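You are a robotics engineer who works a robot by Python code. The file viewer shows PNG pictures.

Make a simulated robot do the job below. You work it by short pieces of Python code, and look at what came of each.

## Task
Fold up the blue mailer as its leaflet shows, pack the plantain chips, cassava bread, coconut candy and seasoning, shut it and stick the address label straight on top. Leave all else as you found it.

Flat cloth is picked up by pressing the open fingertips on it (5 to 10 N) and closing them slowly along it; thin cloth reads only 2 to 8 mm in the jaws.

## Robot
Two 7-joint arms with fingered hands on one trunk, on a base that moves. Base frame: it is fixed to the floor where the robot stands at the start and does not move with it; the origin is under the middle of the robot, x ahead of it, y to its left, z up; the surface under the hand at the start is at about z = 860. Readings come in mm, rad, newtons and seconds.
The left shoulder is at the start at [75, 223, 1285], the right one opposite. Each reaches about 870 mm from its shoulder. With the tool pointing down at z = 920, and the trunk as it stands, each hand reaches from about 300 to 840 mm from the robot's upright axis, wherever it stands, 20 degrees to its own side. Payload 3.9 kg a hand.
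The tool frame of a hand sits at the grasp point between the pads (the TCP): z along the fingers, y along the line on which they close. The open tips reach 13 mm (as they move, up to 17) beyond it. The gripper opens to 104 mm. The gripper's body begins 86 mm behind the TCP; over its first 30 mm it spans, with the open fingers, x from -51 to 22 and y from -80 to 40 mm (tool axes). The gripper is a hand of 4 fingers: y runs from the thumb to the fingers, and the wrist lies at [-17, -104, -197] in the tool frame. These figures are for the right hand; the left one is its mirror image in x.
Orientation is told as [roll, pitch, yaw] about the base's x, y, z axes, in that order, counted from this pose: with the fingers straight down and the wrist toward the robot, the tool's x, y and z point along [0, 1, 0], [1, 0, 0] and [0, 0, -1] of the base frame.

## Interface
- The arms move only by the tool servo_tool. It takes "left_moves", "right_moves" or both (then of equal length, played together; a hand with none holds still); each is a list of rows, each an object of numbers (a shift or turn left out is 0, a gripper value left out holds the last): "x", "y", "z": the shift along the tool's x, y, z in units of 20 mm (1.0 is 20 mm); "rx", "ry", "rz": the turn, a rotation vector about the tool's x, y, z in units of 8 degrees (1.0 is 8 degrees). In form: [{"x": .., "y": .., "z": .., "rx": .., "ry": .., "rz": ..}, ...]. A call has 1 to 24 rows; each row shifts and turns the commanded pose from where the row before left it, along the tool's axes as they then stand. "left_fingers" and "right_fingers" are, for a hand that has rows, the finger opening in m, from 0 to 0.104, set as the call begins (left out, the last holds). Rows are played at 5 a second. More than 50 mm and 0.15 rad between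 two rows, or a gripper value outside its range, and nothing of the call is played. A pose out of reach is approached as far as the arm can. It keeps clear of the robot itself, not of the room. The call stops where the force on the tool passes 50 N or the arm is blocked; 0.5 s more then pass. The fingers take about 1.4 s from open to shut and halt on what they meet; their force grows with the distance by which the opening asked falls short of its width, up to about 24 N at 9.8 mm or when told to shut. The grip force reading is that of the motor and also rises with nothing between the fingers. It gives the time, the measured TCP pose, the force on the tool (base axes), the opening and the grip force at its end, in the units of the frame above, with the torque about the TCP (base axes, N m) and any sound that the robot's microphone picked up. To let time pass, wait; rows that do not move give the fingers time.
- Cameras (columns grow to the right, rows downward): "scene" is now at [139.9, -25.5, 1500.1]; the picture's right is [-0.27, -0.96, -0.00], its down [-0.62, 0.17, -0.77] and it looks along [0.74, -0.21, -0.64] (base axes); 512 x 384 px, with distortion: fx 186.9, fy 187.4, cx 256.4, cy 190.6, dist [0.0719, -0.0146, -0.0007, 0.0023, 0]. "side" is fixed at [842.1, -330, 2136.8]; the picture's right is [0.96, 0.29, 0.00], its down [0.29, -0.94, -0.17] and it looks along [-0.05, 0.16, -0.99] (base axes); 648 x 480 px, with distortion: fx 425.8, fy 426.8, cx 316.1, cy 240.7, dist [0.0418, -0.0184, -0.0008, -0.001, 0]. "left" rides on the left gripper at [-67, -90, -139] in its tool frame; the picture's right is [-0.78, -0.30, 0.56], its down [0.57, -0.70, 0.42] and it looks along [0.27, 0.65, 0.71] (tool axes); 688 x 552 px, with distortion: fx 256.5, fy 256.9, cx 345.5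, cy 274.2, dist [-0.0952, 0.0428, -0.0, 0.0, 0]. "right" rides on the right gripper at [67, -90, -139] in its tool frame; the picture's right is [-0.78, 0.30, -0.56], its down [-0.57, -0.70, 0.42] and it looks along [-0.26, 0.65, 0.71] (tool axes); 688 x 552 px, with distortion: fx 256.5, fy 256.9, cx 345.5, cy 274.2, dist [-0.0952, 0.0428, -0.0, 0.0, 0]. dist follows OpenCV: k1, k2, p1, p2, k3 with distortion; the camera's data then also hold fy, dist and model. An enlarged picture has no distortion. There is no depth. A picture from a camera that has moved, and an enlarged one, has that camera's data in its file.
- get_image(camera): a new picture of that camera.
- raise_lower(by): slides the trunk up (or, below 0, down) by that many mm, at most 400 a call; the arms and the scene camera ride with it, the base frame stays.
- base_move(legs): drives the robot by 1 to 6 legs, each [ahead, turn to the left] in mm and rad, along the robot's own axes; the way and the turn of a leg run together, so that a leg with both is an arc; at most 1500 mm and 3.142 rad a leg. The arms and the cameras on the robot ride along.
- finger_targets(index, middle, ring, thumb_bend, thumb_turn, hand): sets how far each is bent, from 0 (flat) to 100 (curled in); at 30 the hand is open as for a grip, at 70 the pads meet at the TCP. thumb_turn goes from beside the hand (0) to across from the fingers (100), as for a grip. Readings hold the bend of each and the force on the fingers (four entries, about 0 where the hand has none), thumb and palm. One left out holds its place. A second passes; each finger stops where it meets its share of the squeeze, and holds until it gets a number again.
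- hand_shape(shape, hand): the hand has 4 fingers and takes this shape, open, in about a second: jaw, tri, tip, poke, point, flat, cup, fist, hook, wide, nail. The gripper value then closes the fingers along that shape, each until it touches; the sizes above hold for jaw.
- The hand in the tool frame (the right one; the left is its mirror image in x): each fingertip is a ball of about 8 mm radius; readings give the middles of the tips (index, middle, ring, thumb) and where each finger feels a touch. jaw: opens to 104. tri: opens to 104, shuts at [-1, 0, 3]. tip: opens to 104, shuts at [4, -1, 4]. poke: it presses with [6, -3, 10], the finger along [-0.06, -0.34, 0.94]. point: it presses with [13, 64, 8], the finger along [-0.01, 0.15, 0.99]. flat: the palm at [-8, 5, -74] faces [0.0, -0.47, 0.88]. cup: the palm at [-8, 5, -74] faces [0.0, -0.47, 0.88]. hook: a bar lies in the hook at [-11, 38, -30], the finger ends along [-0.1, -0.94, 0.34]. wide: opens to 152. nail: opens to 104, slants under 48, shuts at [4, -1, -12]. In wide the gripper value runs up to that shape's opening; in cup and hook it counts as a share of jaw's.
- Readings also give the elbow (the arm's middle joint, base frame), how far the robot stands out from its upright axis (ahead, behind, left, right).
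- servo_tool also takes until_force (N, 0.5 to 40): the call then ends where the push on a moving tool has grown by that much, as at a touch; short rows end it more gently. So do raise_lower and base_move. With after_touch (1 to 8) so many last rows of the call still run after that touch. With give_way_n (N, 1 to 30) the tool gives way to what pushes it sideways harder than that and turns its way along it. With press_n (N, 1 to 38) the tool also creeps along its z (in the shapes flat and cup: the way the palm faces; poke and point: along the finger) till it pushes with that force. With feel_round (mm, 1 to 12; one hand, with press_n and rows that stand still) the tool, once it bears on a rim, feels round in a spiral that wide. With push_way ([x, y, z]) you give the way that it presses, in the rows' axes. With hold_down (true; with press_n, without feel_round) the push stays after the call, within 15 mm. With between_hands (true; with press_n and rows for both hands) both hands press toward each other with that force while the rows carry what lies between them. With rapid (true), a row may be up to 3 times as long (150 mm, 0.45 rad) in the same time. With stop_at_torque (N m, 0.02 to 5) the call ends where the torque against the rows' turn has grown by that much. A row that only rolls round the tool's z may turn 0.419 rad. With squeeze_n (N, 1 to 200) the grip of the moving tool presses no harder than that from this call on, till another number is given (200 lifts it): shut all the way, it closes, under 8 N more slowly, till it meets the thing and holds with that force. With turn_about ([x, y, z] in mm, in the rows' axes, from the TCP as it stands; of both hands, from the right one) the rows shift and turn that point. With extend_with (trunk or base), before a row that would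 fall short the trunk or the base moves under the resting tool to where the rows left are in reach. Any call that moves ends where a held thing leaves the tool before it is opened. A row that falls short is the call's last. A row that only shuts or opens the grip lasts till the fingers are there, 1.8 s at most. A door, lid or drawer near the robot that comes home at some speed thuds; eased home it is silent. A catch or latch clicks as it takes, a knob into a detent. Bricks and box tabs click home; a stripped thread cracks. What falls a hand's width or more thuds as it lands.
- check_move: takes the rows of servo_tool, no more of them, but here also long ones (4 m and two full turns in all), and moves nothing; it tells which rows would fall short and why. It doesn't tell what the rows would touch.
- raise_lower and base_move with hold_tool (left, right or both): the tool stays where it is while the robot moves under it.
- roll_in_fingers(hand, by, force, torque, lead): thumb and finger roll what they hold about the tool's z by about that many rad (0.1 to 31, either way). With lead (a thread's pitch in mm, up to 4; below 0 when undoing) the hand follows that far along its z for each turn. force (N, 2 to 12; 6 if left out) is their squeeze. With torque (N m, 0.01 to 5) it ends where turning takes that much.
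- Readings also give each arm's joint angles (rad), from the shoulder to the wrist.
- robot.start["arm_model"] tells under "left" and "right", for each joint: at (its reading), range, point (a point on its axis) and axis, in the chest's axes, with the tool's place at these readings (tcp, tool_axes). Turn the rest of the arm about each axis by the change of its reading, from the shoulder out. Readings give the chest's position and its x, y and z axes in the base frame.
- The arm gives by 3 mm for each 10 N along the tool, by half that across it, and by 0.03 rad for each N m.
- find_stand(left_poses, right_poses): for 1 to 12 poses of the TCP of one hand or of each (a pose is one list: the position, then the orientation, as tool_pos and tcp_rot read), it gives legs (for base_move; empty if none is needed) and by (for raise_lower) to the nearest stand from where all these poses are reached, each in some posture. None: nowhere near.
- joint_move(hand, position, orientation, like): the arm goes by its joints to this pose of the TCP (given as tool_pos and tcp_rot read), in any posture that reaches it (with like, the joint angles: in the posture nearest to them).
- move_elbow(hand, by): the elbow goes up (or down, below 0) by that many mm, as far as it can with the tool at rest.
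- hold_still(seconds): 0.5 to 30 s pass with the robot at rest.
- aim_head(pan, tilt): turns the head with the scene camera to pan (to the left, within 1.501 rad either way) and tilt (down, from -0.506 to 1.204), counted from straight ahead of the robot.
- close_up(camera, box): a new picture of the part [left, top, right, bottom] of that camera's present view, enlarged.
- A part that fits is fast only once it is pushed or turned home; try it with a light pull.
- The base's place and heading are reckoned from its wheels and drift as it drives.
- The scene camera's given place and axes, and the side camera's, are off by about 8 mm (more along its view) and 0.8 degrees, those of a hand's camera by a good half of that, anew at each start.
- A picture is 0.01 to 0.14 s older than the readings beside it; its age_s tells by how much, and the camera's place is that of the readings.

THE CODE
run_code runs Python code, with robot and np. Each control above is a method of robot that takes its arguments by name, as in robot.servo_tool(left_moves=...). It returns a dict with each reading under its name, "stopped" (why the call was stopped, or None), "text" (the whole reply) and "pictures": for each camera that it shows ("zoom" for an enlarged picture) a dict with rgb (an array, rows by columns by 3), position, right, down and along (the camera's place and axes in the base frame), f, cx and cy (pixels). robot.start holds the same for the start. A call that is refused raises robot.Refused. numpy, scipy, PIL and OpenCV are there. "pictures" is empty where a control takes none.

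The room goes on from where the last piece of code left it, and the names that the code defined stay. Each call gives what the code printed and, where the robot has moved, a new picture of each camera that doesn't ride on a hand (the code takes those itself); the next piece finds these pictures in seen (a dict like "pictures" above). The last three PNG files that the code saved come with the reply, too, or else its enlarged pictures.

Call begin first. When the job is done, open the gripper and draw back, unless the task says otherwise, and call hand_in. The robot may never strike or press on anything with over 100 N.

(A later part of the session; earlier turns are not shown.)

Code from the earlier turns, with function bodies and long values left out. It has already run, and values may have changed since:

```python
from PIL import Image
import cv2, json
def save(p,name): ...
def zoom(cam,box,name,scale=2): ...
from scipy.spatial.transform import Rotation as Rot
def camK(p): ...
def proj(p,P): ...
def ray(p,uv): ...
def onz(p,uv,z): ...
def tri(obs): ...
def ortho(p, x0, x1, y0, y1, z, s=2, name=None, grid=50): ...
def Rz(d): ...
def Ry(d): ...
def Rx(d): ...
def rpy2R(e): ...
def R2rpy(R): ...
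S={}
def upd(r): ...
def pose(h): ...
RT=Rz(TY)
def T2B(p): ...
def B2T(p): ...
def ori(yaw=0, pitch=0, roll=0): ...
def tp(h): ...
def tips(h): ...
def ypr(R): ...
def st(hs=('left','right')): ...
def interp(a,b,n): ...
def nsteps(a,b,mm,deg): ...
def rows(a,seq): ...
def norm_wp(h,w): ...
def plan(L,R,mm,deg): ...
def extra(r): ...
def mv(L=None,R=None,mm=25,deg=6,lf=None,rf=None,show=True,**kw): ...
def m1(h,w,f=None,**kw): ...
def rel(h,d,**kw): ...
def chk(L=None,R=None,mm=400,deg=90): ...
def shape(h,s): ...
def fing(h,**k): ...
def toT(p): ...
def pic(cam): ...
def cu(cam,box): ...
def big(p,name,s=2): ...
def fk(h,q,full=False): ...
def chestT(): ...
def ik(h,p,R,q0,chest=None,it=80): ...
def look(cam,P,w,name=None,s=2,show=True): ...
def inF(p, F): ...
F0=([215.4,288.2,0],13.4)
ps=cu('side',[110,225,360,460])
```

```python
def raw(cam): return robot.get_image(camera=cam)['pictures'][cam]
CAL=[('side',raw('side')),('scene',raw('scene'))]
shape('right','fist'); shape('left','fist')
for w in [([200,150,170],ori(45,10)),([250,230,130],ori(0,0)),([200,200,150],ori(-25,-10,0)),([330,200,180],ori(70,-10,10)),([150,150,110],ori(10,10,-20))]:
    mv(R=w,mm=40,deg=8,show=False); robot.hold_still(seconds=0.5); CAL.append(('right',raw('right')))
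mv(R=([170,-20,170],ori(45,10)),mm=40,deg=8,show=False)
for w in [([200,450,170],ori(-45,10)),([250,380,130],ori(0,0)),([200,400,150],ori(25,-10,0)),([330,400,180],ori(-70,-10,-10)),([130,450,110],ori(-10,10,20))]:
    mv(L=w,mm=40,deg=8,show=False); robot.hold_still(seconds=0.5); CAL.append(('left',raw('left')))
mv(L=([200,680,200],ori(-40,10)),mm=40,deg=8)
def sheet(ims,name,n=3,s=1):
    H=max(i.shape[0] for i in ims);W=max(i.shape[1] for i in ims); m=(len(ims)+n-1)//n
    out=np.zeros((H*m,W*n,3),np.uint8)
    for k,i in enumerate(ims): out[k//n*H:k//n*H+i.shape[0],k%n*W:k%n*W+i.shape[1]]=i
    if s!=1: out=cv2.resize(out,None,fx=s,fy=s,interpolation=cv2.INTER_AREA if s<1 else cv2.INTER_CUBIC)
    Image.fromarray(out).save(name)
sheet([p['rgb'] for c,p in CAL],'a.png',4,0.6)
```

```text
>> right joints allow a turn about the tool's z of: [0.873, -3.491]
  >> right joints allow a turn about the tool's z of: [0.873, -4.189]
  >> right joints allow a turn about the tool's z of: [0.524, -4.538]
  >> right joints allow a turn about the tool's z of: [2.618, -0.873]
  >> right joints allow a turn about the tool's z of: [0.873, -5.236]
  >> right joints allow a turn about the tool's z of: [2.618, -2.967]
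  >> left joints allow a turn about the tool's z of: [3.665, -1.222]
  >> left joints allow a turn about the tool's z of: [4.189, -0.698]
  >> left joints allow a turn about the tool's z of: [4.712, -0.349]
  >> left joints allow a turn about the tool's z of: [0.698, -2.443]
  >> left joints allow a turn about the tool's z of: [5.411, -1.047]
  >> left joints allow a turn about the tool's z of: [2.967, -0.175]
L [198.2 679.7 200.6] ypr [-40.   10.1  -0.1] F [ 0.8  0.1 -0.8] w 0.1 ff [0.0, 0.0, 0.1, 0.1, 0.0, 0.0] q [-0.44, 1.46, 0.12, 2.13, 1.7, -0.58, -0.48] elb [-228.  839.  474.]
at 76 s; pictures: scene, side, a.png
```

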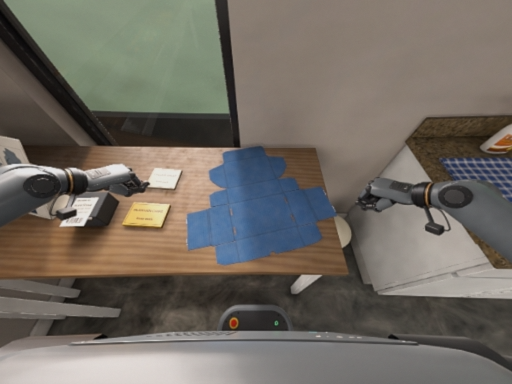

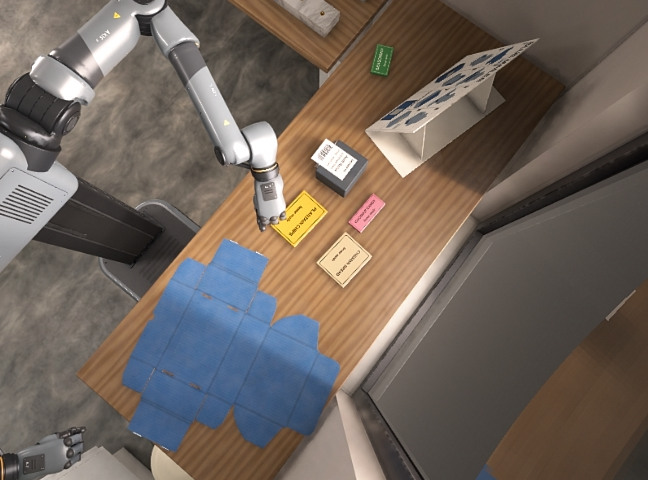

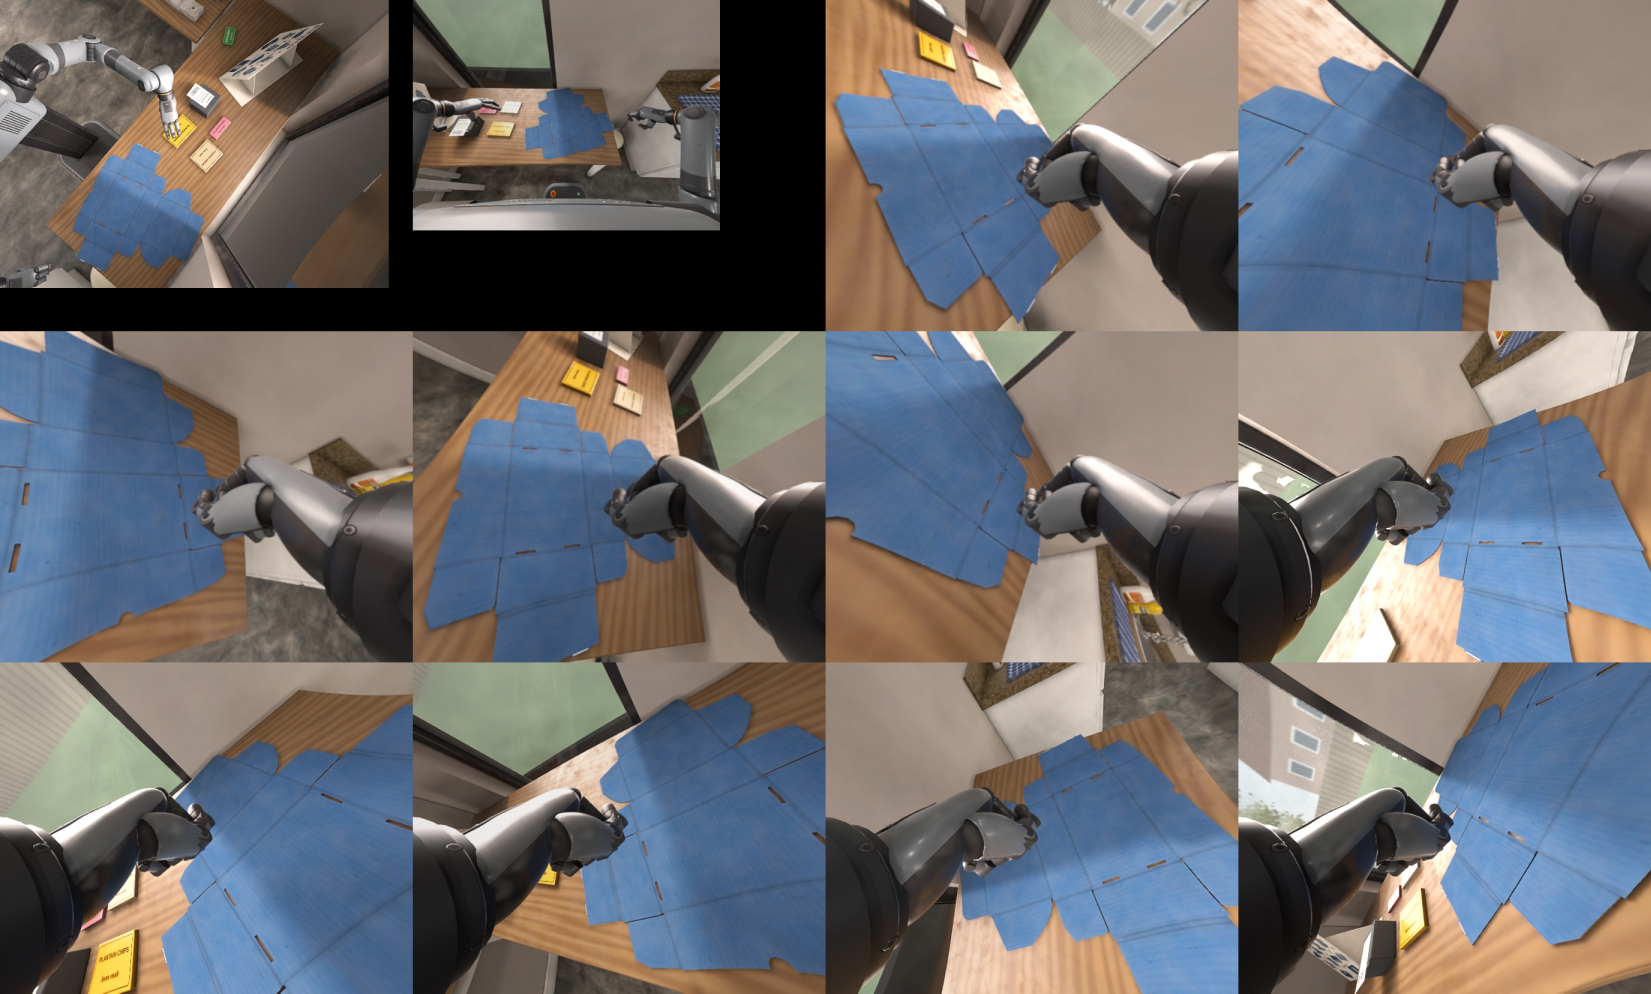

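```python
from scipy.optimize import least_squares
from scipy.ndimage import map_coordinates
def extra(r):
    ls=[l for l in r['text'].split('\n') if not any(l.startswith(k) for k in('t:','left_','right_','trunk travel','robot x','stands out','chest ','head pan')) and 'joints allow' not in l]
    ls+=[l for l in r['text'].split('\n') if 'touch' in l and l not in ls]
    ls=[l for l in ls if l.strip()]
    if ls: print('  >>',' | '.join(ls))
# outline segments, left half, (a,b); outward normal is computed by sign
segs=[((-164.7,15),(-164.7,120)),((-163,126),(-159.5,173)),((-158,178),(-148,198)),((-144,200),(-92,200)),((-78.5,220),(-76,293)),((-72,296.5),(-60,296.5)),((-24,296.5),(24,296.5)),((60,296.5),(72,296.5)),((76,293),(78.5,220)),((90,200),(143,200)),((148,198),(158,178)),((238,188.5),(288,188.5)),((292.7,185),(316,118)),((330,110),(380,110)),((400.7,88),(400.7,0))]
OP=[];ON=[]
for a,b in segs:
    a=np.array(a,float);b=np.array(b,float);d=b-a;L=np.linalg.norm(d);n=np.array([-d[1],d[0]])/L
    for t in np.linspace(0.1,0.9,max(2,int(L/10))):
        for sg in(1,-1):
            OP.append((a+d*t)*[1,sg]);ON.append(n*[1,sg])
OP=np.c_[np.array(OP),np.zeros(len(OP))];ON=np.c_[np.array(ON),np.zeros(len(ON))]
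CORR={c:np.zeros(6) for c in('side','scene','left','right')}
def corr(p,x):
    q=dict(p); R=np.array([p['right'],p['down'],p['along']],float); U,_,V=np.linalg.svd(R); R=U@V
    q['position']=p['position']+x[:3]@R; R2=Rot.from_rotvec(np.radians(x[3:])).as_matrix()@R
    q['right'],q['down'],q['along']=R2; return q
def blue(rgb):
    f=rgb.astype(np.float32); return (f[...,2]-f[...,0])/(f.sum(-1)+20)
def edgepts(p,P,N,rng):
    b=blue(p['rgb']); ts=np.arange(-rng,rng+.01,0.25); uv=proj(p,P[:,None]+N[:,None]*ts[None,:,None])
    val=map_coordinates(b,[uv[...,1],uv[...,0]],order=1,cval=np.nan); out=[]
    for i in range(len(P)):
        v=val[i]
        if np.isnan(v).any(): continue
        hi=v[:6].mean(); lo=v[-6:].mean()
        if hi<0.1 or lo>-0.05: continue
        th=(hi+lo)/2; k=np.where((v[:-1]>=th)&(v[1:]<th))[0]
        if len(k)!=1: continue
        k=k[0]; f=(v[k]-th)/(v[k]-v[k+1]); out.append((i,uv[i,k]*(1-f)+uv[i,k+1]*f))
    return out
cams=['side','scene','left','right']
x=np.r_[216.7,288.5,2,13.4,1.0,np.zeros(24)]
CT=[(c,toT(p)) for c,p in CAL]
def world(x): R=Rz(x[3]); return OP*x[4]@R.T+x[:3],ON@R.T
for rng in(22,12,7,6):
    P,N=world(x); obs=[]
    for c,p in CT:
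        k=cams.index(c); e=edgepts(corr(p,x[5+6*k:11+6*k]),P,N,rng); obs.append((k,p,np.array([i for i,_ in e]),np.array([u for _,u in e])))
    def res(x):
        P,N=world(x); out=[]
        for k,p,I,U in obs:
            if len(I)==0: continue
            q=corr(p,x[5+6*k:11+6*k]); out.append(((onz(q,U,x[2])-P[I])*N[I]).sum(1))
        out.append(x[5:]/np.r_[[15,15,15,1,1,1],[8,8,8,.8,.8,.8],[4,4,4,.45,.45,.45],[4,4,4,.45,.45,.45]])
        return np.concatenate(out)
    s=least_squares(res,x,loss='soft_l1',f_scale=1); x=s.x
    print([len(o[2]) for o in obs],np.median(abs(s.fun)).round(2),np.round(x[:5],3).tolist()); 
print(np.round(x[5:].reshape(4,6),2).tolist())
xcal=x.copy()
shape('right','poke'); print(S['right_fingertips'])
mv(R=([60,40,40],ori(30,0)))
for k in range(2):
    mv(R=([60,40,-10],None),mm=2,until_force=3); print(tips('right')[0]); rel('right',[0,0,8],show=False)
```

```text
[144, 83, 78, 62, 67, 91, 52, 73, 49, 72, 84, 50] 0.51 [222.326, 294.9, 3.973, 13.247, 0.999]
[142, 118, 100, 69, 72, 107, 57, 85, 61, 89, 90, 57] 0.44 [222.274, 294.872, 4.553, 13.223, 0.999]
[140, 104, 99, 60, 79, 112, 55, 91, 50, 89, 91, 57] 0.36 [222.319, 294.793, 4.635, 13.198, 0.999]
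[140, 99, 98, 58, 77, 113, 51, 90, 50, 84, 91, 51] 0.33 [222.379, 294.795, 4.784, 13.177, 0.999]
[[8.67, 1.81, -0.83, -0.08, -0.02, -0.11], [14.79, 0.3, 5.22, 0.42, 0.22, -0.22], [-0.48, 1.24, -2.91, 0.04, -0.05, -0.01], [2.5, 2.18, -5.81, 0.19, 0.12, -0.39]]
[[8.3, 10.8, 6.0], [-11.4, -2.5, -43.6], [-28.8, -5.7, -50.4], [26.0, 25.2, -13.0]]
R [56.9 38.  40.3] ypr [29.7  0.2  0.1] F [-0.   0.1  0.9] w 0.0 ff [0.0, 0.1, 0.1, 0.0, 0.1, 0.0] q [-0.67, 0.89, -0.22, 2.27, 0.63, -0.67, -0.1] elb [-346. -102.  349.]
  >> stopped in row 21 (right hand): the force on the tool changed by as much as was asked; the commanded pose now lies on the row's line, as far along as the tool got | right_touch: [[10.2, -11.7, 6.1], -, -, -]
STOPPED stopped in row 21 (right hand): the force on the tool changed by as much as was asked; the commanded pose now lies on the row's line, as far along as the tool got
R [61.6 41.6  6. ] ypr [29.9  0.2  0.1] F [-0.4 -0.5  1.8] w 0.0 ff [1.9, 0.0, 0.0, 0.0, 0.0, 0.0] q [-0.6, 0.84, -0.29, 2.16, 0.61, -0.62, -0.13] elb [-336.  -95.  333.]
[47.4 39.9  8.3]
  >> stopped in row 7 (right hand): the force on the tool changed by as much as was asked; the commanded pose now lies on the row's line, as far along as the tool got
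STOPPED stopped in row 7 (right hand): the force on the tool changed by as much as was asked; the commanded pose now lies on the row's line, as far along as the tool got
R [60.9 40.9  4.1] ypr [29.9  0.1  0.1] F [-0.1 -0.6 -1.1] w 0.0 ff [0.0, 0.0, 0.0, 0.1, 0.1, 0.0] q [-0.6, 0.84, -0.29, 2.16, 0.6, -0.62, -0.12] elb [-341.  -94.  333.]
[44.  36.9 10. ]
at 87 s; pictures: scene, side
```

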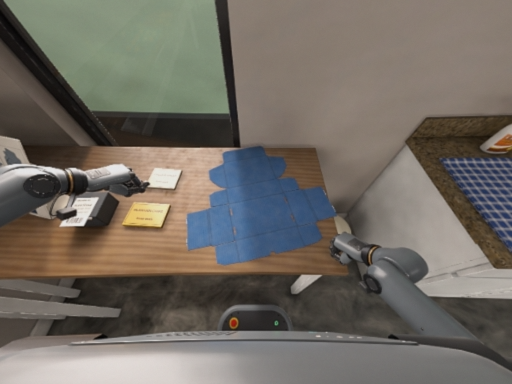

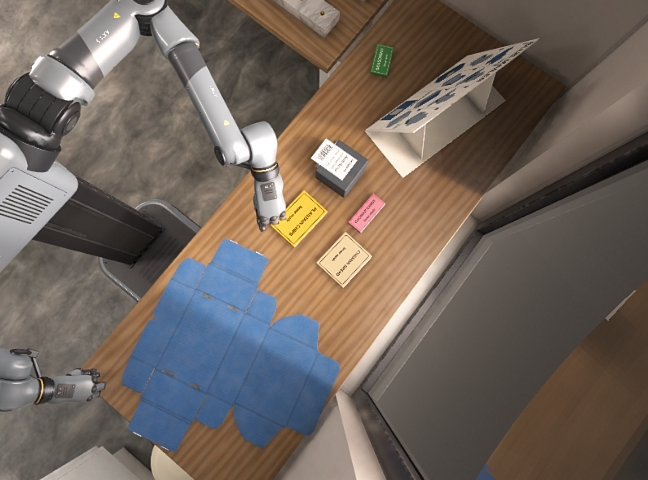

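```python
print(S['right_fingertips'],S['right_bend'])
rel('right',[0,0,25]); print(S['right_fingertips'],S['right_bend'])
upd(robot.hold_still(seconds=1)); print(S['right_fingertips'],S['right_bend'])
shape('right','poke'); upd(robot.hold_still(seconds=1)); print(S['right_fingertips'],S['right_bend'])
mv(R=([60,40,20],ori(30,20)))
for k in range(9):
    rel('right',[0,0,-2],show=False); upd(robot.hold_still(seconds=0.5))
    print(tp('right')[0],tips('right')[0],S['right_fingertips'][0],S['right_wrist_force'],S['right_finger forces'],S.get('right_touch'))
rel('right',[0,0,30]); print(S['right_fingertips'],S['right_bend'])
```

```text
[[5.9, -14.5, -3.5], [-11.4, -3.8, -46.5], [-30.2, -6.8, -53.1], [16.5, 17.0, -44.0]] [76.0, 93.0, 95.0, 100.0, 83.0]
R [59.9 40.8 37.9] ypr [29.7  0.2  0.1] F [-0.6  0.3 -0.5] w 0.0 ff [0.0, 0.0, 0.0, 0.0, 0.2, 0.0] q [-0.65, 0.88, -0.23, 2.26, 0.62, -0.67, -0.09] elb [-347. -103.  347.]
[[4.6, -16.6, -4.8], [-11.4, -3.8, -46.5], [-30.2, -6.8, -53.1], [16.5, 17.0, -44.0]] [77.0, 93.0, 95.0, 100.0, 83.0]
[[6.7, -13.8, -2.5], [-11.4, -3.8, -46.5], [-30.2, -6.8, -53.1], [16.5, 17.0, -44.0]] [75.0, 93.0, 95.0, 100.0, 83.0]
[[6.6, -12.6, -3.2], [-11.4, -3.8, -46.5], [-30.2, -6.8, -53.1], [16.5, 17.0, -44.0]] [75.0, 93.0, 95.0, 100.0, 83.0]
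R [59.9 39.4 19.4] ypr [30.1 20.  -0.2] F [-0.3 -1.   0.6] w 0.0 ff [0.0, 0.1, 0.1, 0.0, 0.1, 0.0] q [-0.72, 1.02, -0.33, 2.13, 0.87, -0.04, -0.32] elb [-348. -123.  382.]
[60.5 39.3 16.8] [46.  38.6 15.5] [6.6, -12.6, -3.2] [1.0, -0.1, -0.2] [0.1, 0.0, 0.0, 0.0, 0.1, 0.0] [[10.2, -11.7, 6.1], None, None, None]
[60.2 39.5 15.8] [45.7 38.7 14.5] [6.6, -12.6, -3.2] [-0.1, 1.3, -0.6] [0.1, 0.0, 0.0, 0.0, 0.0, 0.1] [[10.2, -11.7, 6.1], None, None, None]
[58.8 39.1 13.7] [44.3 38.4 12.4] [6.6, -12.6, -3.2] [0.0, -0.7, -0.1] [0.1, 0.0, 0.0, 0.0, 0.0, 0.0] [[10.2, -11.7, 6.1], None, None, None]
[59.8 38.6 12.8] [45.3 37.9 11.5] [6.6, -12.6, -3.2] [-0.1, 0.2, -0.3] [0.1, 0.0, 0.1, 0.0, 0.0, 0.1] [[10.2, -11.7, 6.1], None, None, None]
[61.5 39.5  9. ] [47.  38.8  7.7] [6.6, -12.6, -3.2] [-0.1, -0.4, 0.4] [0.0, 0.0, 0.0, 0.0, 0.1, 0.0] [[10.2, -11.7, 6.1], None, None, None]
  >> right_touch: [[10.3, -11.5, 4.8], -, -, -]
[60.1 39.6  9.1] [46.1 38.5  7.5] [6.0, -12.5, -2.8] [-0.1, -0.2, 2.5] [2.7, 0.1, 0.0, 0.1, 0.0, 0.0] [[9.9, -11.8, 6.2], None, None, None]
  >> right_touch: [[10.1, -14.3, 4.8], -, -, -]
[60.1 38.9 10.8] [43.7 34.7  9.2] [4.6, -15.9, -4.0] [-2.5, 0.6, 8.9] [8.8, 0.0, 0.0, 0.0, 0.1, 0.0] [[9.8, -15.4, 4.9], None, None, None]
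  >> right_touch: [[10.7, -13.1, 4.8], -, -, -]
[58.5 38.6  9. ] [43.4 37.1  7.8] [6.3, -13.4, -3.6] [-4.4, -0.4, 13.9] [14.8, 0.0, 0.0, 0.0, 0.1, 0.1] [[9.8, -13.3, 5.0], None, None, None]
  >> right_touch: [[9.8, -14.4, 5.1], -, -, -]
[61.9 40.9  9.1] [46.1 37.9  7.2] [5.3, -14.9, -3.4] [-2.8, -0.1, 15.3] [15.8, 0.0, 0.0, 0.0, 0.0, 0.0] [[10.2, -13.9, 5.5], None, None, None]
R [60.7 40.7 30.3] ypr [30.2 19.8 -0.2] F [-0.2 -0.2 -0.5] w 0.0 ff [0.0, 0.0, 0.0, 0.0, 0.1, 0.0] q [-0.74, 1.03, -0.3, 2.16, 0.86, -0.06, -0.3] elb [-352. -124.  385.]
[[5.1, -13.8, -2.8], [-11.4, -3.8, -46.5], [-30.2, -6.8, -53.1], [16.5, 17.0, -44.0]] [75.0, 93.0, 95.0, 100.0, 83.0]
at 103 s; pictures: scene, side
```

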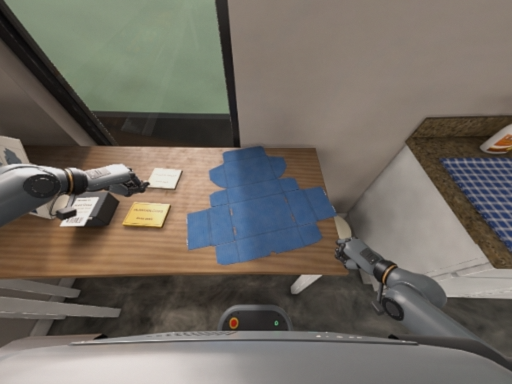

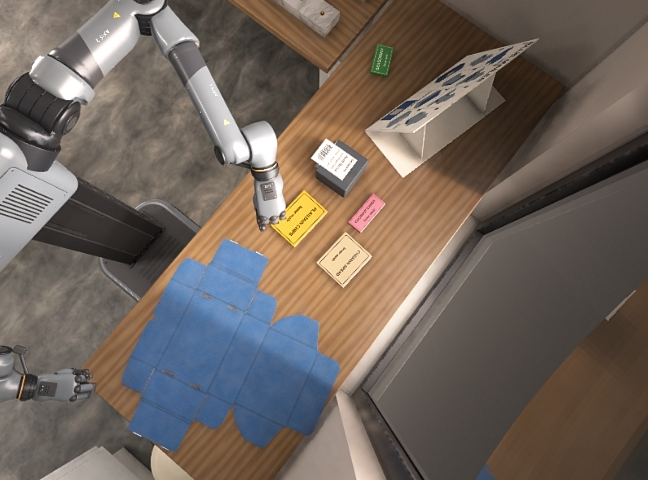

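```python
x=xcal.copy()
def res2(x): return np.r_[res(x),(x[2]-2.2)/0.1]
s=least_squares(res2,x,loss='linear'); s=least_squares(lambda y:np.r_[res(np.r_[y[:2],2.2,y[2:]])],np.delete(s.x,2),loss='soft_l1'); x=np.insert(s.x,2,2.2)
print(np.median(abs(s.fun)),np.round(x[:5],3).tolist(),np.round(x[5:].reshape(4,6),2).tolist()); xcal=x.copy()
for k,c in enumerate(cams): CORR[c]=x[5+6*k:11+6*k]
def pic(cam): return corr(toT(raw(cam)),CORR[cam])
def rawT(cam): return toT(raw(cam))
def cu(cam,box):
    p0=rawT(cam); p1=corr(p0,CORR[cam]); z=toT(robot.close_up(camera=cam,box=[float(b) for b in box])['pictures']['zoom'])
    A=np.array([p0[k] for k in('right','down','along')]);B=np.array([p1[k] for k in('right','down','along')])
    z['position']=p1['position']
    for k in('right','down','along'): z[k]=(A@z[k])@B
    return z
def inP(p,o,R):
    q=dict(p); q['position']=(p['position']-o)@R
    for k in('right','down','along'): q[k]=p[k]@R
    return q
# hand side-on to the head camera
mv(R=([150,200,250],ori(90,0,-35)),mm=40,deg=8)
def handview(h,cam,xoff,w=150):
    p,R=tp(h); z=look(cam,p+R@[0,-10,-70],w)
    M=R@np.array([[0,0,-1],[0,1,0],[1,0,0.]]).T   # view x=-tool z, view y=tool y
    return ortho(inP(z,p,M),-40,230,-150,120,xoff,2.2,None,20)
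ims=[]
for b,t in((0,0),(30,30),(50,50),(70,70),(100,100)):
    fing('right',index=b,middle=b,ring=b,thumb_bend=t if t<60 else 0,thumb_turn=100 if t<60 else 0); upd(robot.hold_still(seconds=1)); print(b,S['right_bend'],S['right_fingertips']); ims.append(handview('right','scene',12))
shape('right','nail'); rel('right',[0,0,0],f=30); ims.append(handview('right','scene',8))
sheet(ims,'a.png',3)
```

```text
0.4415900995435998 [221.975, 294.635, 2.2, 13.254, 0.998] [[7.85, 1.98, 2.84, -0.08, -0.01, -0.03], [15.4, 2.1, 7.72, 0.43, 0.26, -0.16], [2.08, 2.41, -1.23, 0.06, 0.06, 0.05], [0.44, 4.02, -3.85, 0.09, 0.09, -0.33]]
R [150.4 197.7 251.7] ypr [ 90.  -0. -35.] F [ 0.  -0.3  0.3] w 0.0 ff [0.0, 0.0, 0.0, 0.0, 0.0, 0.1] q [1.7, 1.69, -2.35, 2.52, -0.07, -0.19, 0.52] elb [-116. -159.  596.]
0 [70.0, 56.0, 65.0, 37.0, 95.0] [[6.2, 2.7, 4.4], [-10.9, 32.8, -9.7], [-31.8, 24.2, -14.5], [5.6, -55.6, 1.5]]
30 [34.0, 30.0, 38.0, 34.0, 97.0] [[11.7, 51.8, 5.6], [-11.2, 59.1, 4.1], [-34.0, 49.1, 0.0], [0.2, -60.3, 1.3]]
50 [34.0, 50.0, 50.0, 47.0, 100.0] [[11.7, 51.8, 5.6], [-10.9, 33.9, 3.6], [-32.1, 33.4, -0.2], [0.0, -34.8, 3.8]]
70 [69.0, 70.0, 70.0, 1.0, 41.0] [[7.5, 7.5, 4.2], [-11.1, 7.3, 3.6], [-30.5, 7.7, 0.2], [78.6, -71.6, -37.7]]
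100 [81.0, 90.0, 89.0, 0.0, 0.0] [[5.6, -15.0, -14.1], [-11.9, -20.9, -34.7], [-27.7, -23.8, -39.1], [106.9, -47.5, -88.3]]
R [150.3 197.7 251.6] ypr [ 90.    0.1 -35. ] F [-0.4 -0.8  0. ] w 29.7 ff [0.1, 0.0, 0.0, 0.0, 0.0, 0.1] q [1.7, 1.69, -2.35, 2.52, -0.06, -0.19, 0.51] elb [-116. -159.  596.]
at 120 s; pictures: scene, side, a.png
```

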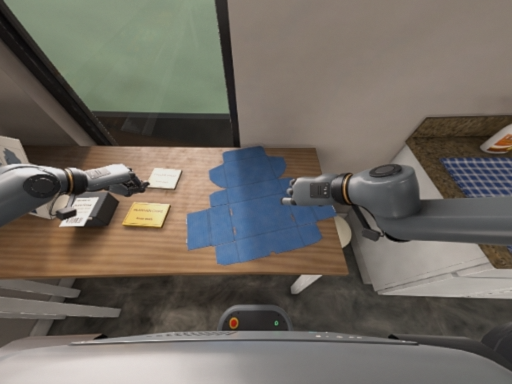

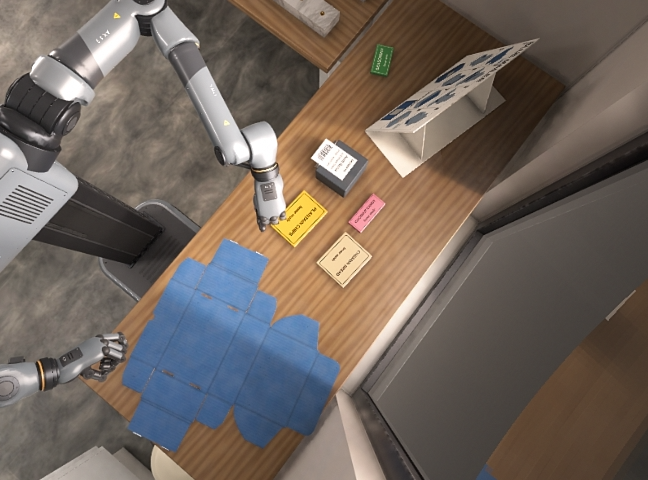

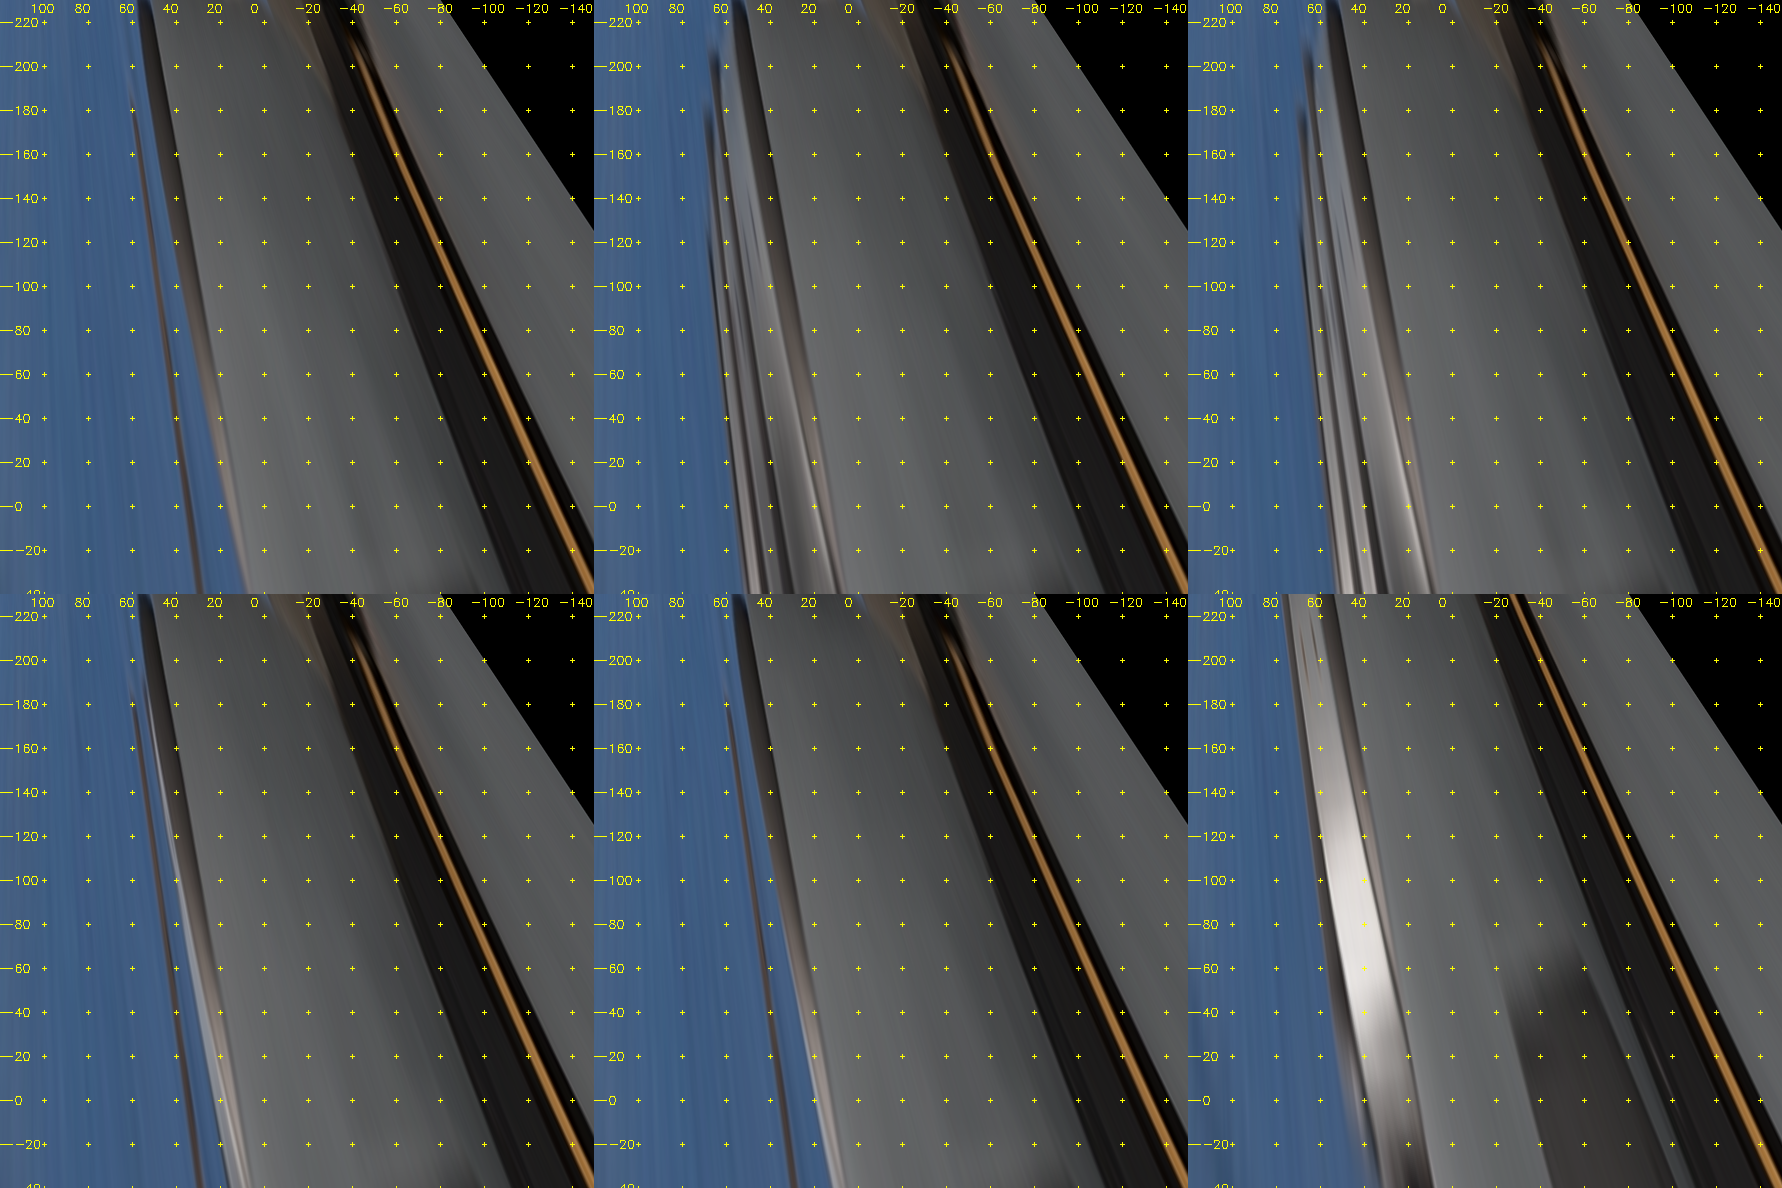

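```python
QN={'right':np.array([-0.2,0.9,0.2,2.0,1.0,-0.9,-0.5]),'left':np.array([-0.2,0.9,0.2,2.0,1.0,-0.9,-0.5])}
def jm(h,p,R,like=None):
    q,e1,e2,m=ik(h,p,R,QN[h] if like is None else like,it=100); print('ik',np.round(q,2).tolist(),round(e1,1),round(e2,1),round(m,2))
    r=upd(robot.joint_move(hand=h,position=T2B(p).tolist(),orientation=R2rpy(RT@R).tolist(),like=q.tolist())); extra(r); st([h]); return r
shape('right','jaw'); 
jm('right',[170,200,250],ori(80,0,35))
ims=[]
for b,t in((0,0),(30,30),(50,50),(70,70),(100,100)):
    fing('right',thumb_bend=t if t<60 else 0,thumb_turn=100 if t<60 else 0)
    fing('right',index=b,middle=b,ring=b); upd(robot.hold_still(seconds=1)); print(b,S['right_bend'],S['right_fingertips']); ims.append(handview('right','scene',12))
shape('right','nail'); rel('right',[0,0,0],f=30); ims.append(handview('right','scene',8))
sheet(ims,'a.png',3)
```

```text
ik [0.7, 1.0, -0.65, 1.81, 2.04, -1.47, -0.41] 0.0 0.0 0.53
R [170.4 199.7 249.4] ypr [79.8 -0.2 35.1] F [-0.1  0.3  0.2] w 93.3 ff [0.1, 0.0, 0.0, 0.1, 0.0, 0.1] q [0.69, 0.99, -0.63, 1.8, 2.03, -1.49, -0.4] elb [ -27. -106.  398.]
0 [12.0, 2.0, 0.0, 4.0, 95.0] [[15.3, 81.7, -9.7], [-11.7, 104.3, -18.1], [-39.2, 100.1, -26.8], [1.7, -78.0, -8.2]]
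30 [30.0, 30.0, 30.0, 30.0, 98.0] [[11.7, 59.6, 2.5], [-11.0, 60.1, 3.7], [-35.1, 59.8, 0.0], [-0.1, -60.0, 0.6]]
50 [50.0, 50.0, 50.0, 50.0, 100.0] [[10.3, 34.0, 4.5], [-11.2, 33.8, 4.2], [-32.6, 33.6, 0.9], [0.3, -35.2, 2.8]]
70 [70.0, 70.0, 69.0, 12.0, 3.0] [[7.3, 8.0, 4.5], [-11.4, 7.5, 4.2], [-29.8, 8.3, 0.0], [107.7, -46.0, -82.6]]
100 [83.0, 89.0, 88.0, 0.0, 0.0] [[5.5, -16.1, -18.4], [-11.8, -19.0, -34.4], [-28.1, -23.2, -36.8], [106.9, -46.0, -88.6]]
R [170.4 199.6 249.2] ypr [79.8 -0.1 35.1] F [-0.7 -0.2 -0.1] w 29.6 ff [0.0, 0.0, 0.0, 0.0, 0.0, 0.0] q [0.69, 0.99, -0.63, 1.8, 2.03, -1.49, -0.41] elb [ -27. -106.  398.]
at 144 s; pictures: scene, side, a.png
```

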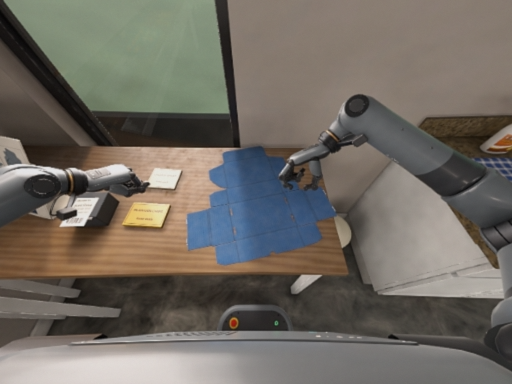

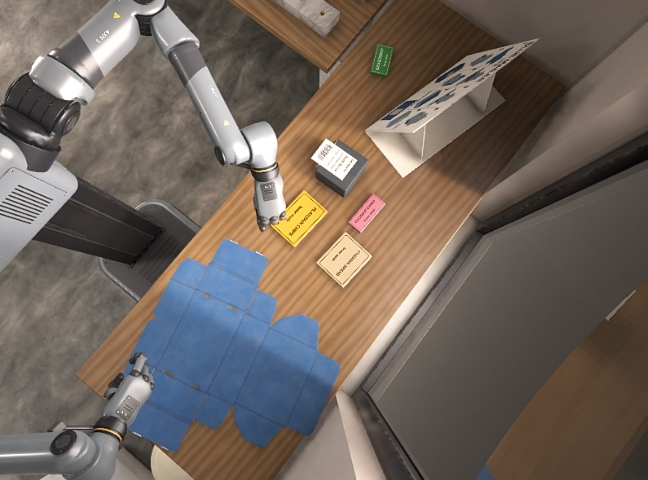

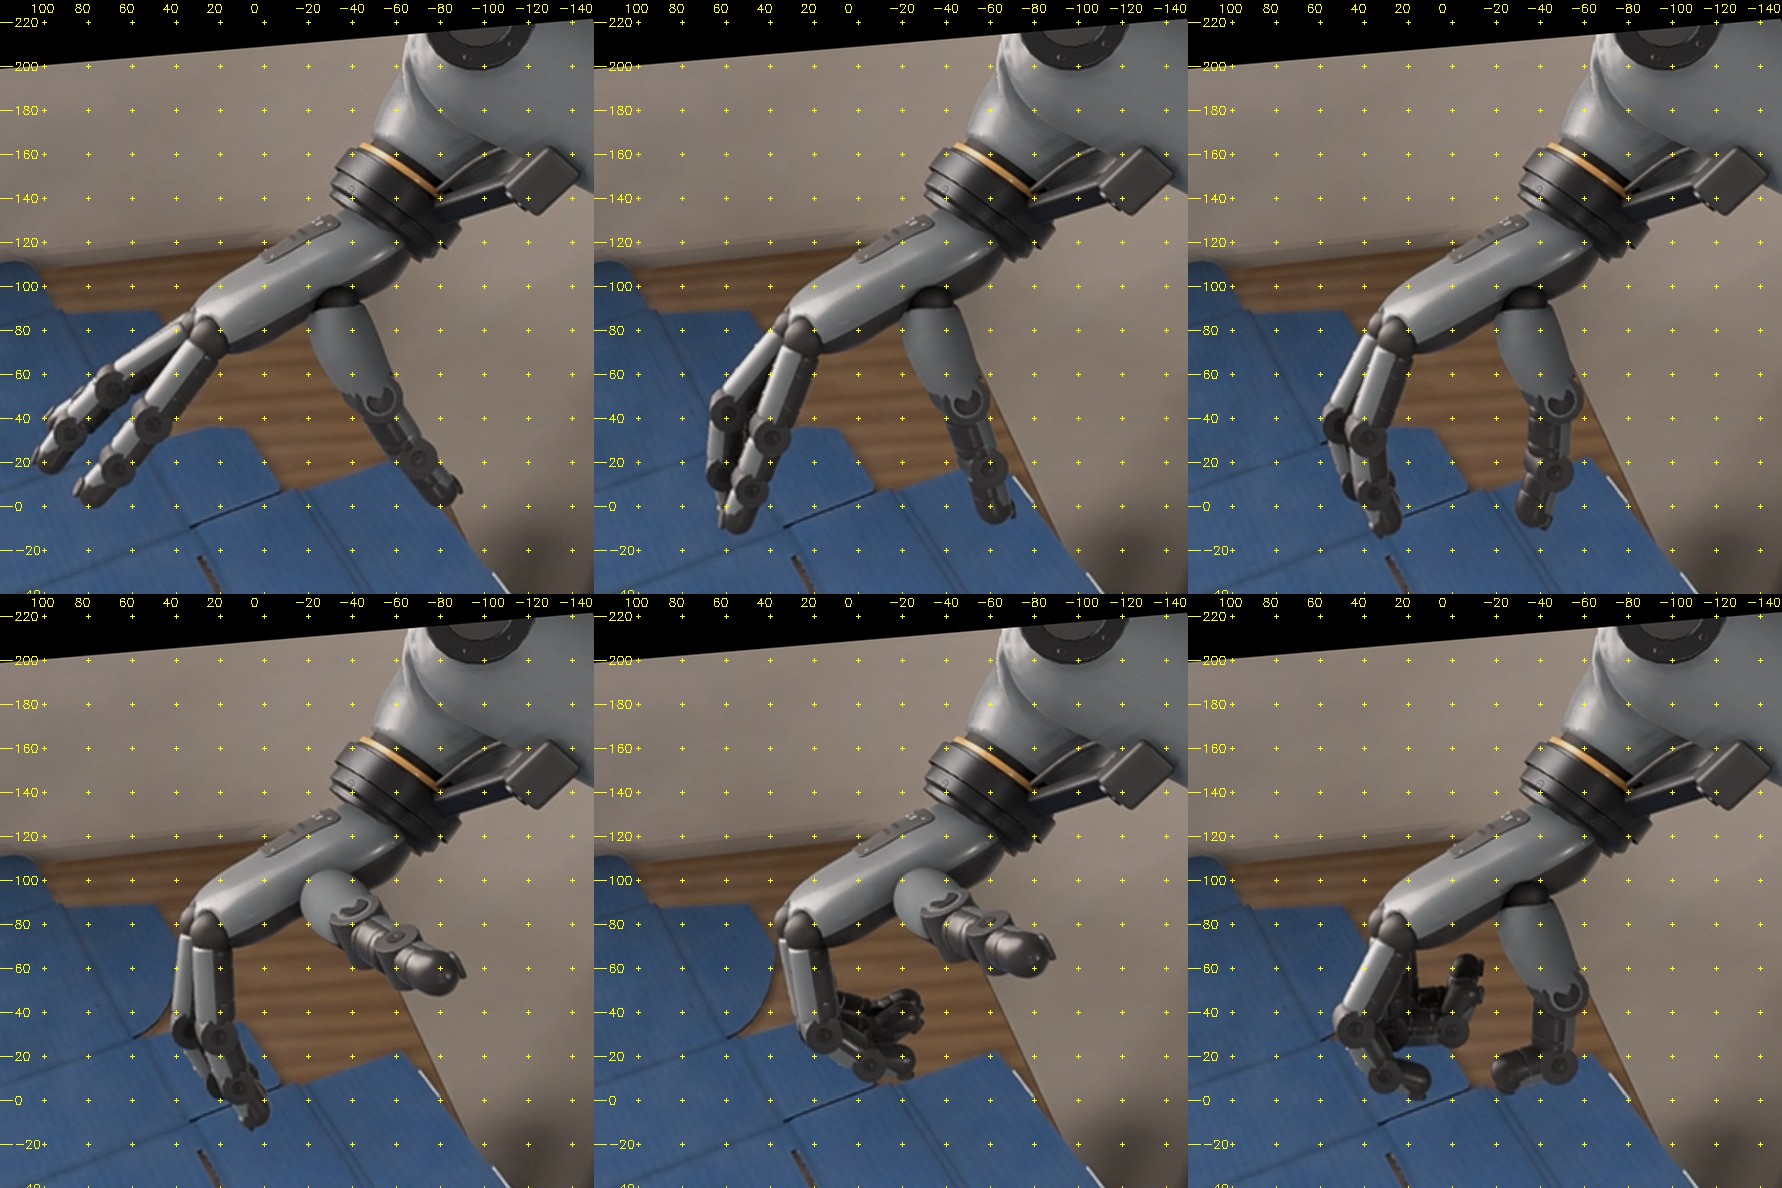

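```python
FM={'i':([0,12,30,50,70,83,95],[[58,-41,78,-25,95,-24],[53,-37,69,-17,81,-8],[42,-31,51,-7,59,3],[41,-31,38,-6,34,5],[23,-29,14,-6,7,4],[19,-30,-2,-17,-15,-18],[22,-31,-1,-32,-4,-50]]),
    'm':([2,30,50,70,89,95],[[73,-53,92,-33,104,-19],[64,-43,66,-14,60,4],[53,-37,45,-10,34,4],[39,-31,21,-9,7,4],[26,-32,-3,-30,-19,-34],[28,-32,-1,-33,-6,-50]]),
    't':([0,30,50,70,100],[[-49,-48,-67,-21,-78,-8],[-47,-47,-56,-17,-60,1],[-47,-48,-42,-15,-35,3],[-35,-46,-20,-13,-9,3],[-15,-50,5,-30,17,-40]])}
def fj(k,b): xs,ys=FM[k]; ys=np.array(ys,float); return np.array([np.interp(b,xs,ys[:,i]) for i in range(6)]).reshape(3,2)
def handmodel(h,bend=None,tp_=None):
    bend=S[h+'_bend'] if bend is None else bend
    if tp_ is None and bend is S[h+'_bend']: tp_=np.array(S[h+'_fingertips'])*([-1,1,1] if h=='left' else 1)
    sp=[]
    def cap(a,b,r0,r1,nm):
        a=np.array(a,float);b=np.array(b,float); n=max(2,int(np.linalg.norm(b-a)/6)+1)
        for t in np.linspace(0,1,n): sp.append((a+(b-a)*t,r0+(r1-r0)*t,nm))
    for i,(k,nm,x0,x1,mc) in enumerate([('i','idx',11,10,(29,-77)),('m','mid',-11,-11,(35,-80)),('m','ring',-33,-33,(31,-81))]):
        J=fj(k,bend[i]); 
        if i==2: J=J+[-2,-3]; J[2,0]+=2
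        P=[[x0,*mc]]+[[x1,*j] for j in J]
        if tp_ is not None: P[3]=tp_[i]
        cap(P[0],P[1],10,9,nm+'1');cap(P[1],P[2],9,8,nm+'2');cap(P[2],P[3],8,8,nm+'3')
    J=fj('t',bend[3]); P=np.array([[5,-27,-92]]+[[2,*j] for j in J],float)
    if tp_ is not None and (bend[4]<90 or bend[3]>72):
        t=tp_[3]; P[1]=P[0]+(t-P[0])*0.5+([0,-10,10] if bend[3]>72 else 0); P[2]=P[0]+(t-P[0])*0.82
    if tp_ is not None: P[3]=tp_[3]
    cap(P[0],P[1],16,11,'th1');cap(P[1],P[2],10,9,'th2');cap(P[2],P[3],9,8,'th3')
    for x in(9,-12,-33): cap([x,25,-82],[x*0.6-7,-48,-120],13,17,'palm')
    cap([-17,-52,-135],[-17,-104,-197],36,48,'wrist'); cap([-17,-70,-135],[70,-95,-147],8,8,'cam'); sp.append((np.array([70,-95,-147.]),22,'cam'))
    C=np.array([s[0] for s in sp])*([-1,1,1] if h=='left' else 1)
    return C,np.array([s[1] for s in sp]),[s[2] for s in sp]
BX=dict(o=np.array([222.0,294.6,1.2]),yaw=13.25)
TH={k:0. for k in 'F B FL FR BL BR L R Ls Rs Li Ri lid lL lR T'.split()}
def hinge(M,pt,ax,deg):
    R=Rot.from_rotvec(np.radians(deg)*np.array(ax,float)).as_matrix(); H=np.eye(4); H[:3,:3]=R; pt=np.array([*pt,0.]); H[:3,3]=pt-R@pt; return M@H
def frames(th=None,bx=None):
    th={**TH,**(th or {})}; bx=bx or BX
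    M=np.eye(4); M[:3,:3]=Rz(bx['yaw']); M[:3,3]=bx['o']; Fm={'floor':M}
    Fm['F']=hinge(M,(-81.5,0),(0,1,0),th['F']); Fm['B']=hinge(M,(81.5,0),(0,-1,0),th['B'])
    Fm['lid']=hinge(Fm['B'],(165,0),(0,-1,0),th['lid']); Fm['T']=hinge(Fm['lid'],(324.5,0),(0,-1,0),th['T'])
    for s,n in((1,'L'),(-1,'R')):
        Fm['F'+n]=hinge(Fm['F'],(0,122.5*s),(s,0,0),th['F'+n]); Fm['B'+n]=hinge(Fm['B'],(0,122.5*s),(s,0,0),th['B'+n])
        Fm[n]=hinge(M,(0,126*s),(s,0,0),th[n]); Fm[n+'s']=hinge(Fm[n],(0,209*s),(s,0,0),th[n+'s']); Fm[n+'i']=hinge(Fm[n+'s'],(0,215.5*s),(s,0,0),th[n+'i'])
        Fm['l'+n]=hinge(Fm['lid'],(0,114.5*s),(s,0,0),th['l'+n])
    return Fm
POLY={'floor':[(-81.5,-126),(-81.5,126),(81.5,126),(81.5,-126)],'F':[(-81.5,-122.5),(-164.7,-122.5),(-164.7,122.5),(-81.5,122.5)],'B':[(81.5,-122.5),(81.5,122.5),(165,122.5),(165,-122.5)],
 'lid':[(165,-114.5),(165,114.5),(324.5,114.5),(324.5,-114.5)],'T':[(324.5,-110),(324.5,110),(385,110),(396,104),(400.7,92),(400.7,-92),(396,-104),(385,-110)]}
for s,n in((1,'L'),(-1,'R')):
    for k,pl in {'F'+n:[(-85,122.5),(-163,122.5),(-159,176),(-147,200),(-85,200)],'B'+n:[(85,122.5),(163,122.5),(159,176),(147,200),(85,200)],n:[(-83,126),(-83,209),(83,209),(83,126)],n+'s':[(-79,209),(-79,215.5),(79,215.5),(79,209)],n+'i':[(-79,215.5),(-76,296.5),(76,296.5),(79,215.5)],'l'+n:[(168,114.5),(170,128),(178,143),(198,163),(235,188.5),(291.5,188.5),(317,114.5)]}.items():
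        POLY[k]=[(a,b*s) for a,b in pl]
def pp(k,a,b,n=0,th=None,bx=None): return (frames(th,bx)[k]@[a,b,n,1])[:3]
def bp(a,b,z): return Rz(BX['yaw'])@[a,b,z]+BX['o']*[1,1,0]
def tob(p): return (np.array(p)-BX['o']*[1,1,0])@Rz(BX['yaw'])
def bo(yaw=0,pitch=0,roll=0): return ori(yaw+BX['yaw'],pitch,roll)
def polyd(Q,poly):
    P=np.array(poly,float);E=np.roll(P,-1,0)-P; d=Q[:,None,:2]-P[None]; t=np.clip((d*E).sum(-1)/(E*E).sum(-1),0,1)
    dist=np.linalg.norm(d-t[...,None]*E,axis=-1).min(1); cr=E[:,0]*d[...,1]-E[:,1]*d[...,0]
    ins=(cr>=0).all(1)|(cr<=0).all(1); return np.hypot(np.where(ins,0,dist),Q[:,2])
def clear(h,p,R,th=None,hm=None,lim=12,other=None,bx=None):
    C,r,nm=hm or handmodel(h); W=C@R.T+p; out=[]
    for k,M in frames(th,bx).items():
        Q=(W-M[:3,3])@M[:3,:3]; d=polyd(Q,POLY[k])-r-1.2; i=d.argmin()
        if d[i]<lim: out.append(f'{k}:{nm[i]} {d[i]:.0f}')
    ins=(W[:,0]>6-r*.7)&(W[:,1]>5-r*.7)&(W[:,2]>-40)
    if ins.any():
        d=np.where(ins,W[:,2]-r,999); i=d.argmin()
        if d[i]<lim: out.append(f'table:{nm[i]} {d[i]:.0f}')
    if other is not None:
        oh='left' if h=='right' else 'right'; po,Ro=other[:2] if other is not True else tp(oh); C2,r2,n2=other[2] if other is not True and len(other)>2 else handmodel(oh)
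        D=np.linalg.norm(W[:,None]-(C2@Ro.T+po)[None],axis=-1)-r[:,None]-r2[None]; i,j=np.unravel_index(D.argmin(),D.shape)
        if D[i,j]<lim+20: out.append(f'other:{nm[i]}-{n2[j]} {D[i,j]:.0f}')
    return ', '.join(out)
def overlay(p,th=None,bx=None,s=1,keys=None,col=(255,255,0)):
    im=cv2.resize(p['rgb'],None,fx=s,fy=s,interpolation=cv2.INTER_CUBIC) if s!=1 else p['rgb'].copy()
    for k,M in frames(th,bx).items():
        if keys and k not in keys: continue
        P=np.array(POLY[k],float);P=np.r_[P,P[:1]]
        for a,b in zip(P[:-1],P[1:]):
            L=np.linspace(a,b,max(2,int(np.linalg.norm(b-a)/5))); W=np.c_[L,np.zeros(len(L))]@M[:3,:3].T+M[:3,3]; uv=(proj(p,W)+.5)*s-.5
            for u in uv:
                if abs(u).max()<5000: cv2.circle(im,(int(round(u[0])),int(round(u[1]))),1,col,-1)
    return im
def views(name='a.png',c=None,ws=(260,200),ov=True,th=None,s=1.4,keys=None):
    global VA,VB
    c=bp(20,0,40) if c is None else c
    VA=look('side',c,ws[0]);VB=look('scene',c,ws[1])
    f=lambda p,s: overlay(p,th,s=s,keys=keys) if ov else cv2.resize(p['rgb'],None,fx=s,fy=s,interpolation=cv2.INTER_CUBIC)
    sheet([f(VA,s),f(VB,s*1.25)],name,2)
shape('left','jaw'); shape('right','jaw')
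mv(R=([120,60,200],ori(40,0,0)),rf=104)
mv(L=(bp(0,40,100),bo(-90,0,0)),lf=104)
print(clear('left',*tp('left'),other=True,lim=200))
views(c=bp(100,0,0),ws=(330,220))
```

```text
R [120.9  59.5 200.2] ypr [40.2  0.1  0. ] F [ 0.4 -0.2 -1. ] w 96.5 ff [0.1, 0.0, 0.0, 0.0, 0.1, 0.1] q [-0.09, 2.05, -0.58, 2.48, 0.81, -0.16, 0.65] elb [-179. -159.  621.]
L [213.2 335.1 100.8] ypr [-76.8  -0.    0.2] F [-0.3 -0.3 -0.6] w 96.3 ff [0.1, 0.1, 0.0, 0.0, 0.0, 0.0] q [0.56, 0.7, -0.94, 1.89, 1.04, -0.98, -0.31] elb [-29. 702. 316.]
floor:mid3 86, F:idx3 110, B:ring3 101, lid:ring3 155, FL:th3 123, BL:th3 122, L:th3 92, Ls:th3 137, Li:th3 142, lL:th3 185, FR:idx3 153, BR:ring3 144, R:mid3 134, lR:ring3 183, table:mid3 89, other:mid1-idx3 178
at 153 s; pictures: scene, side, a.png
```

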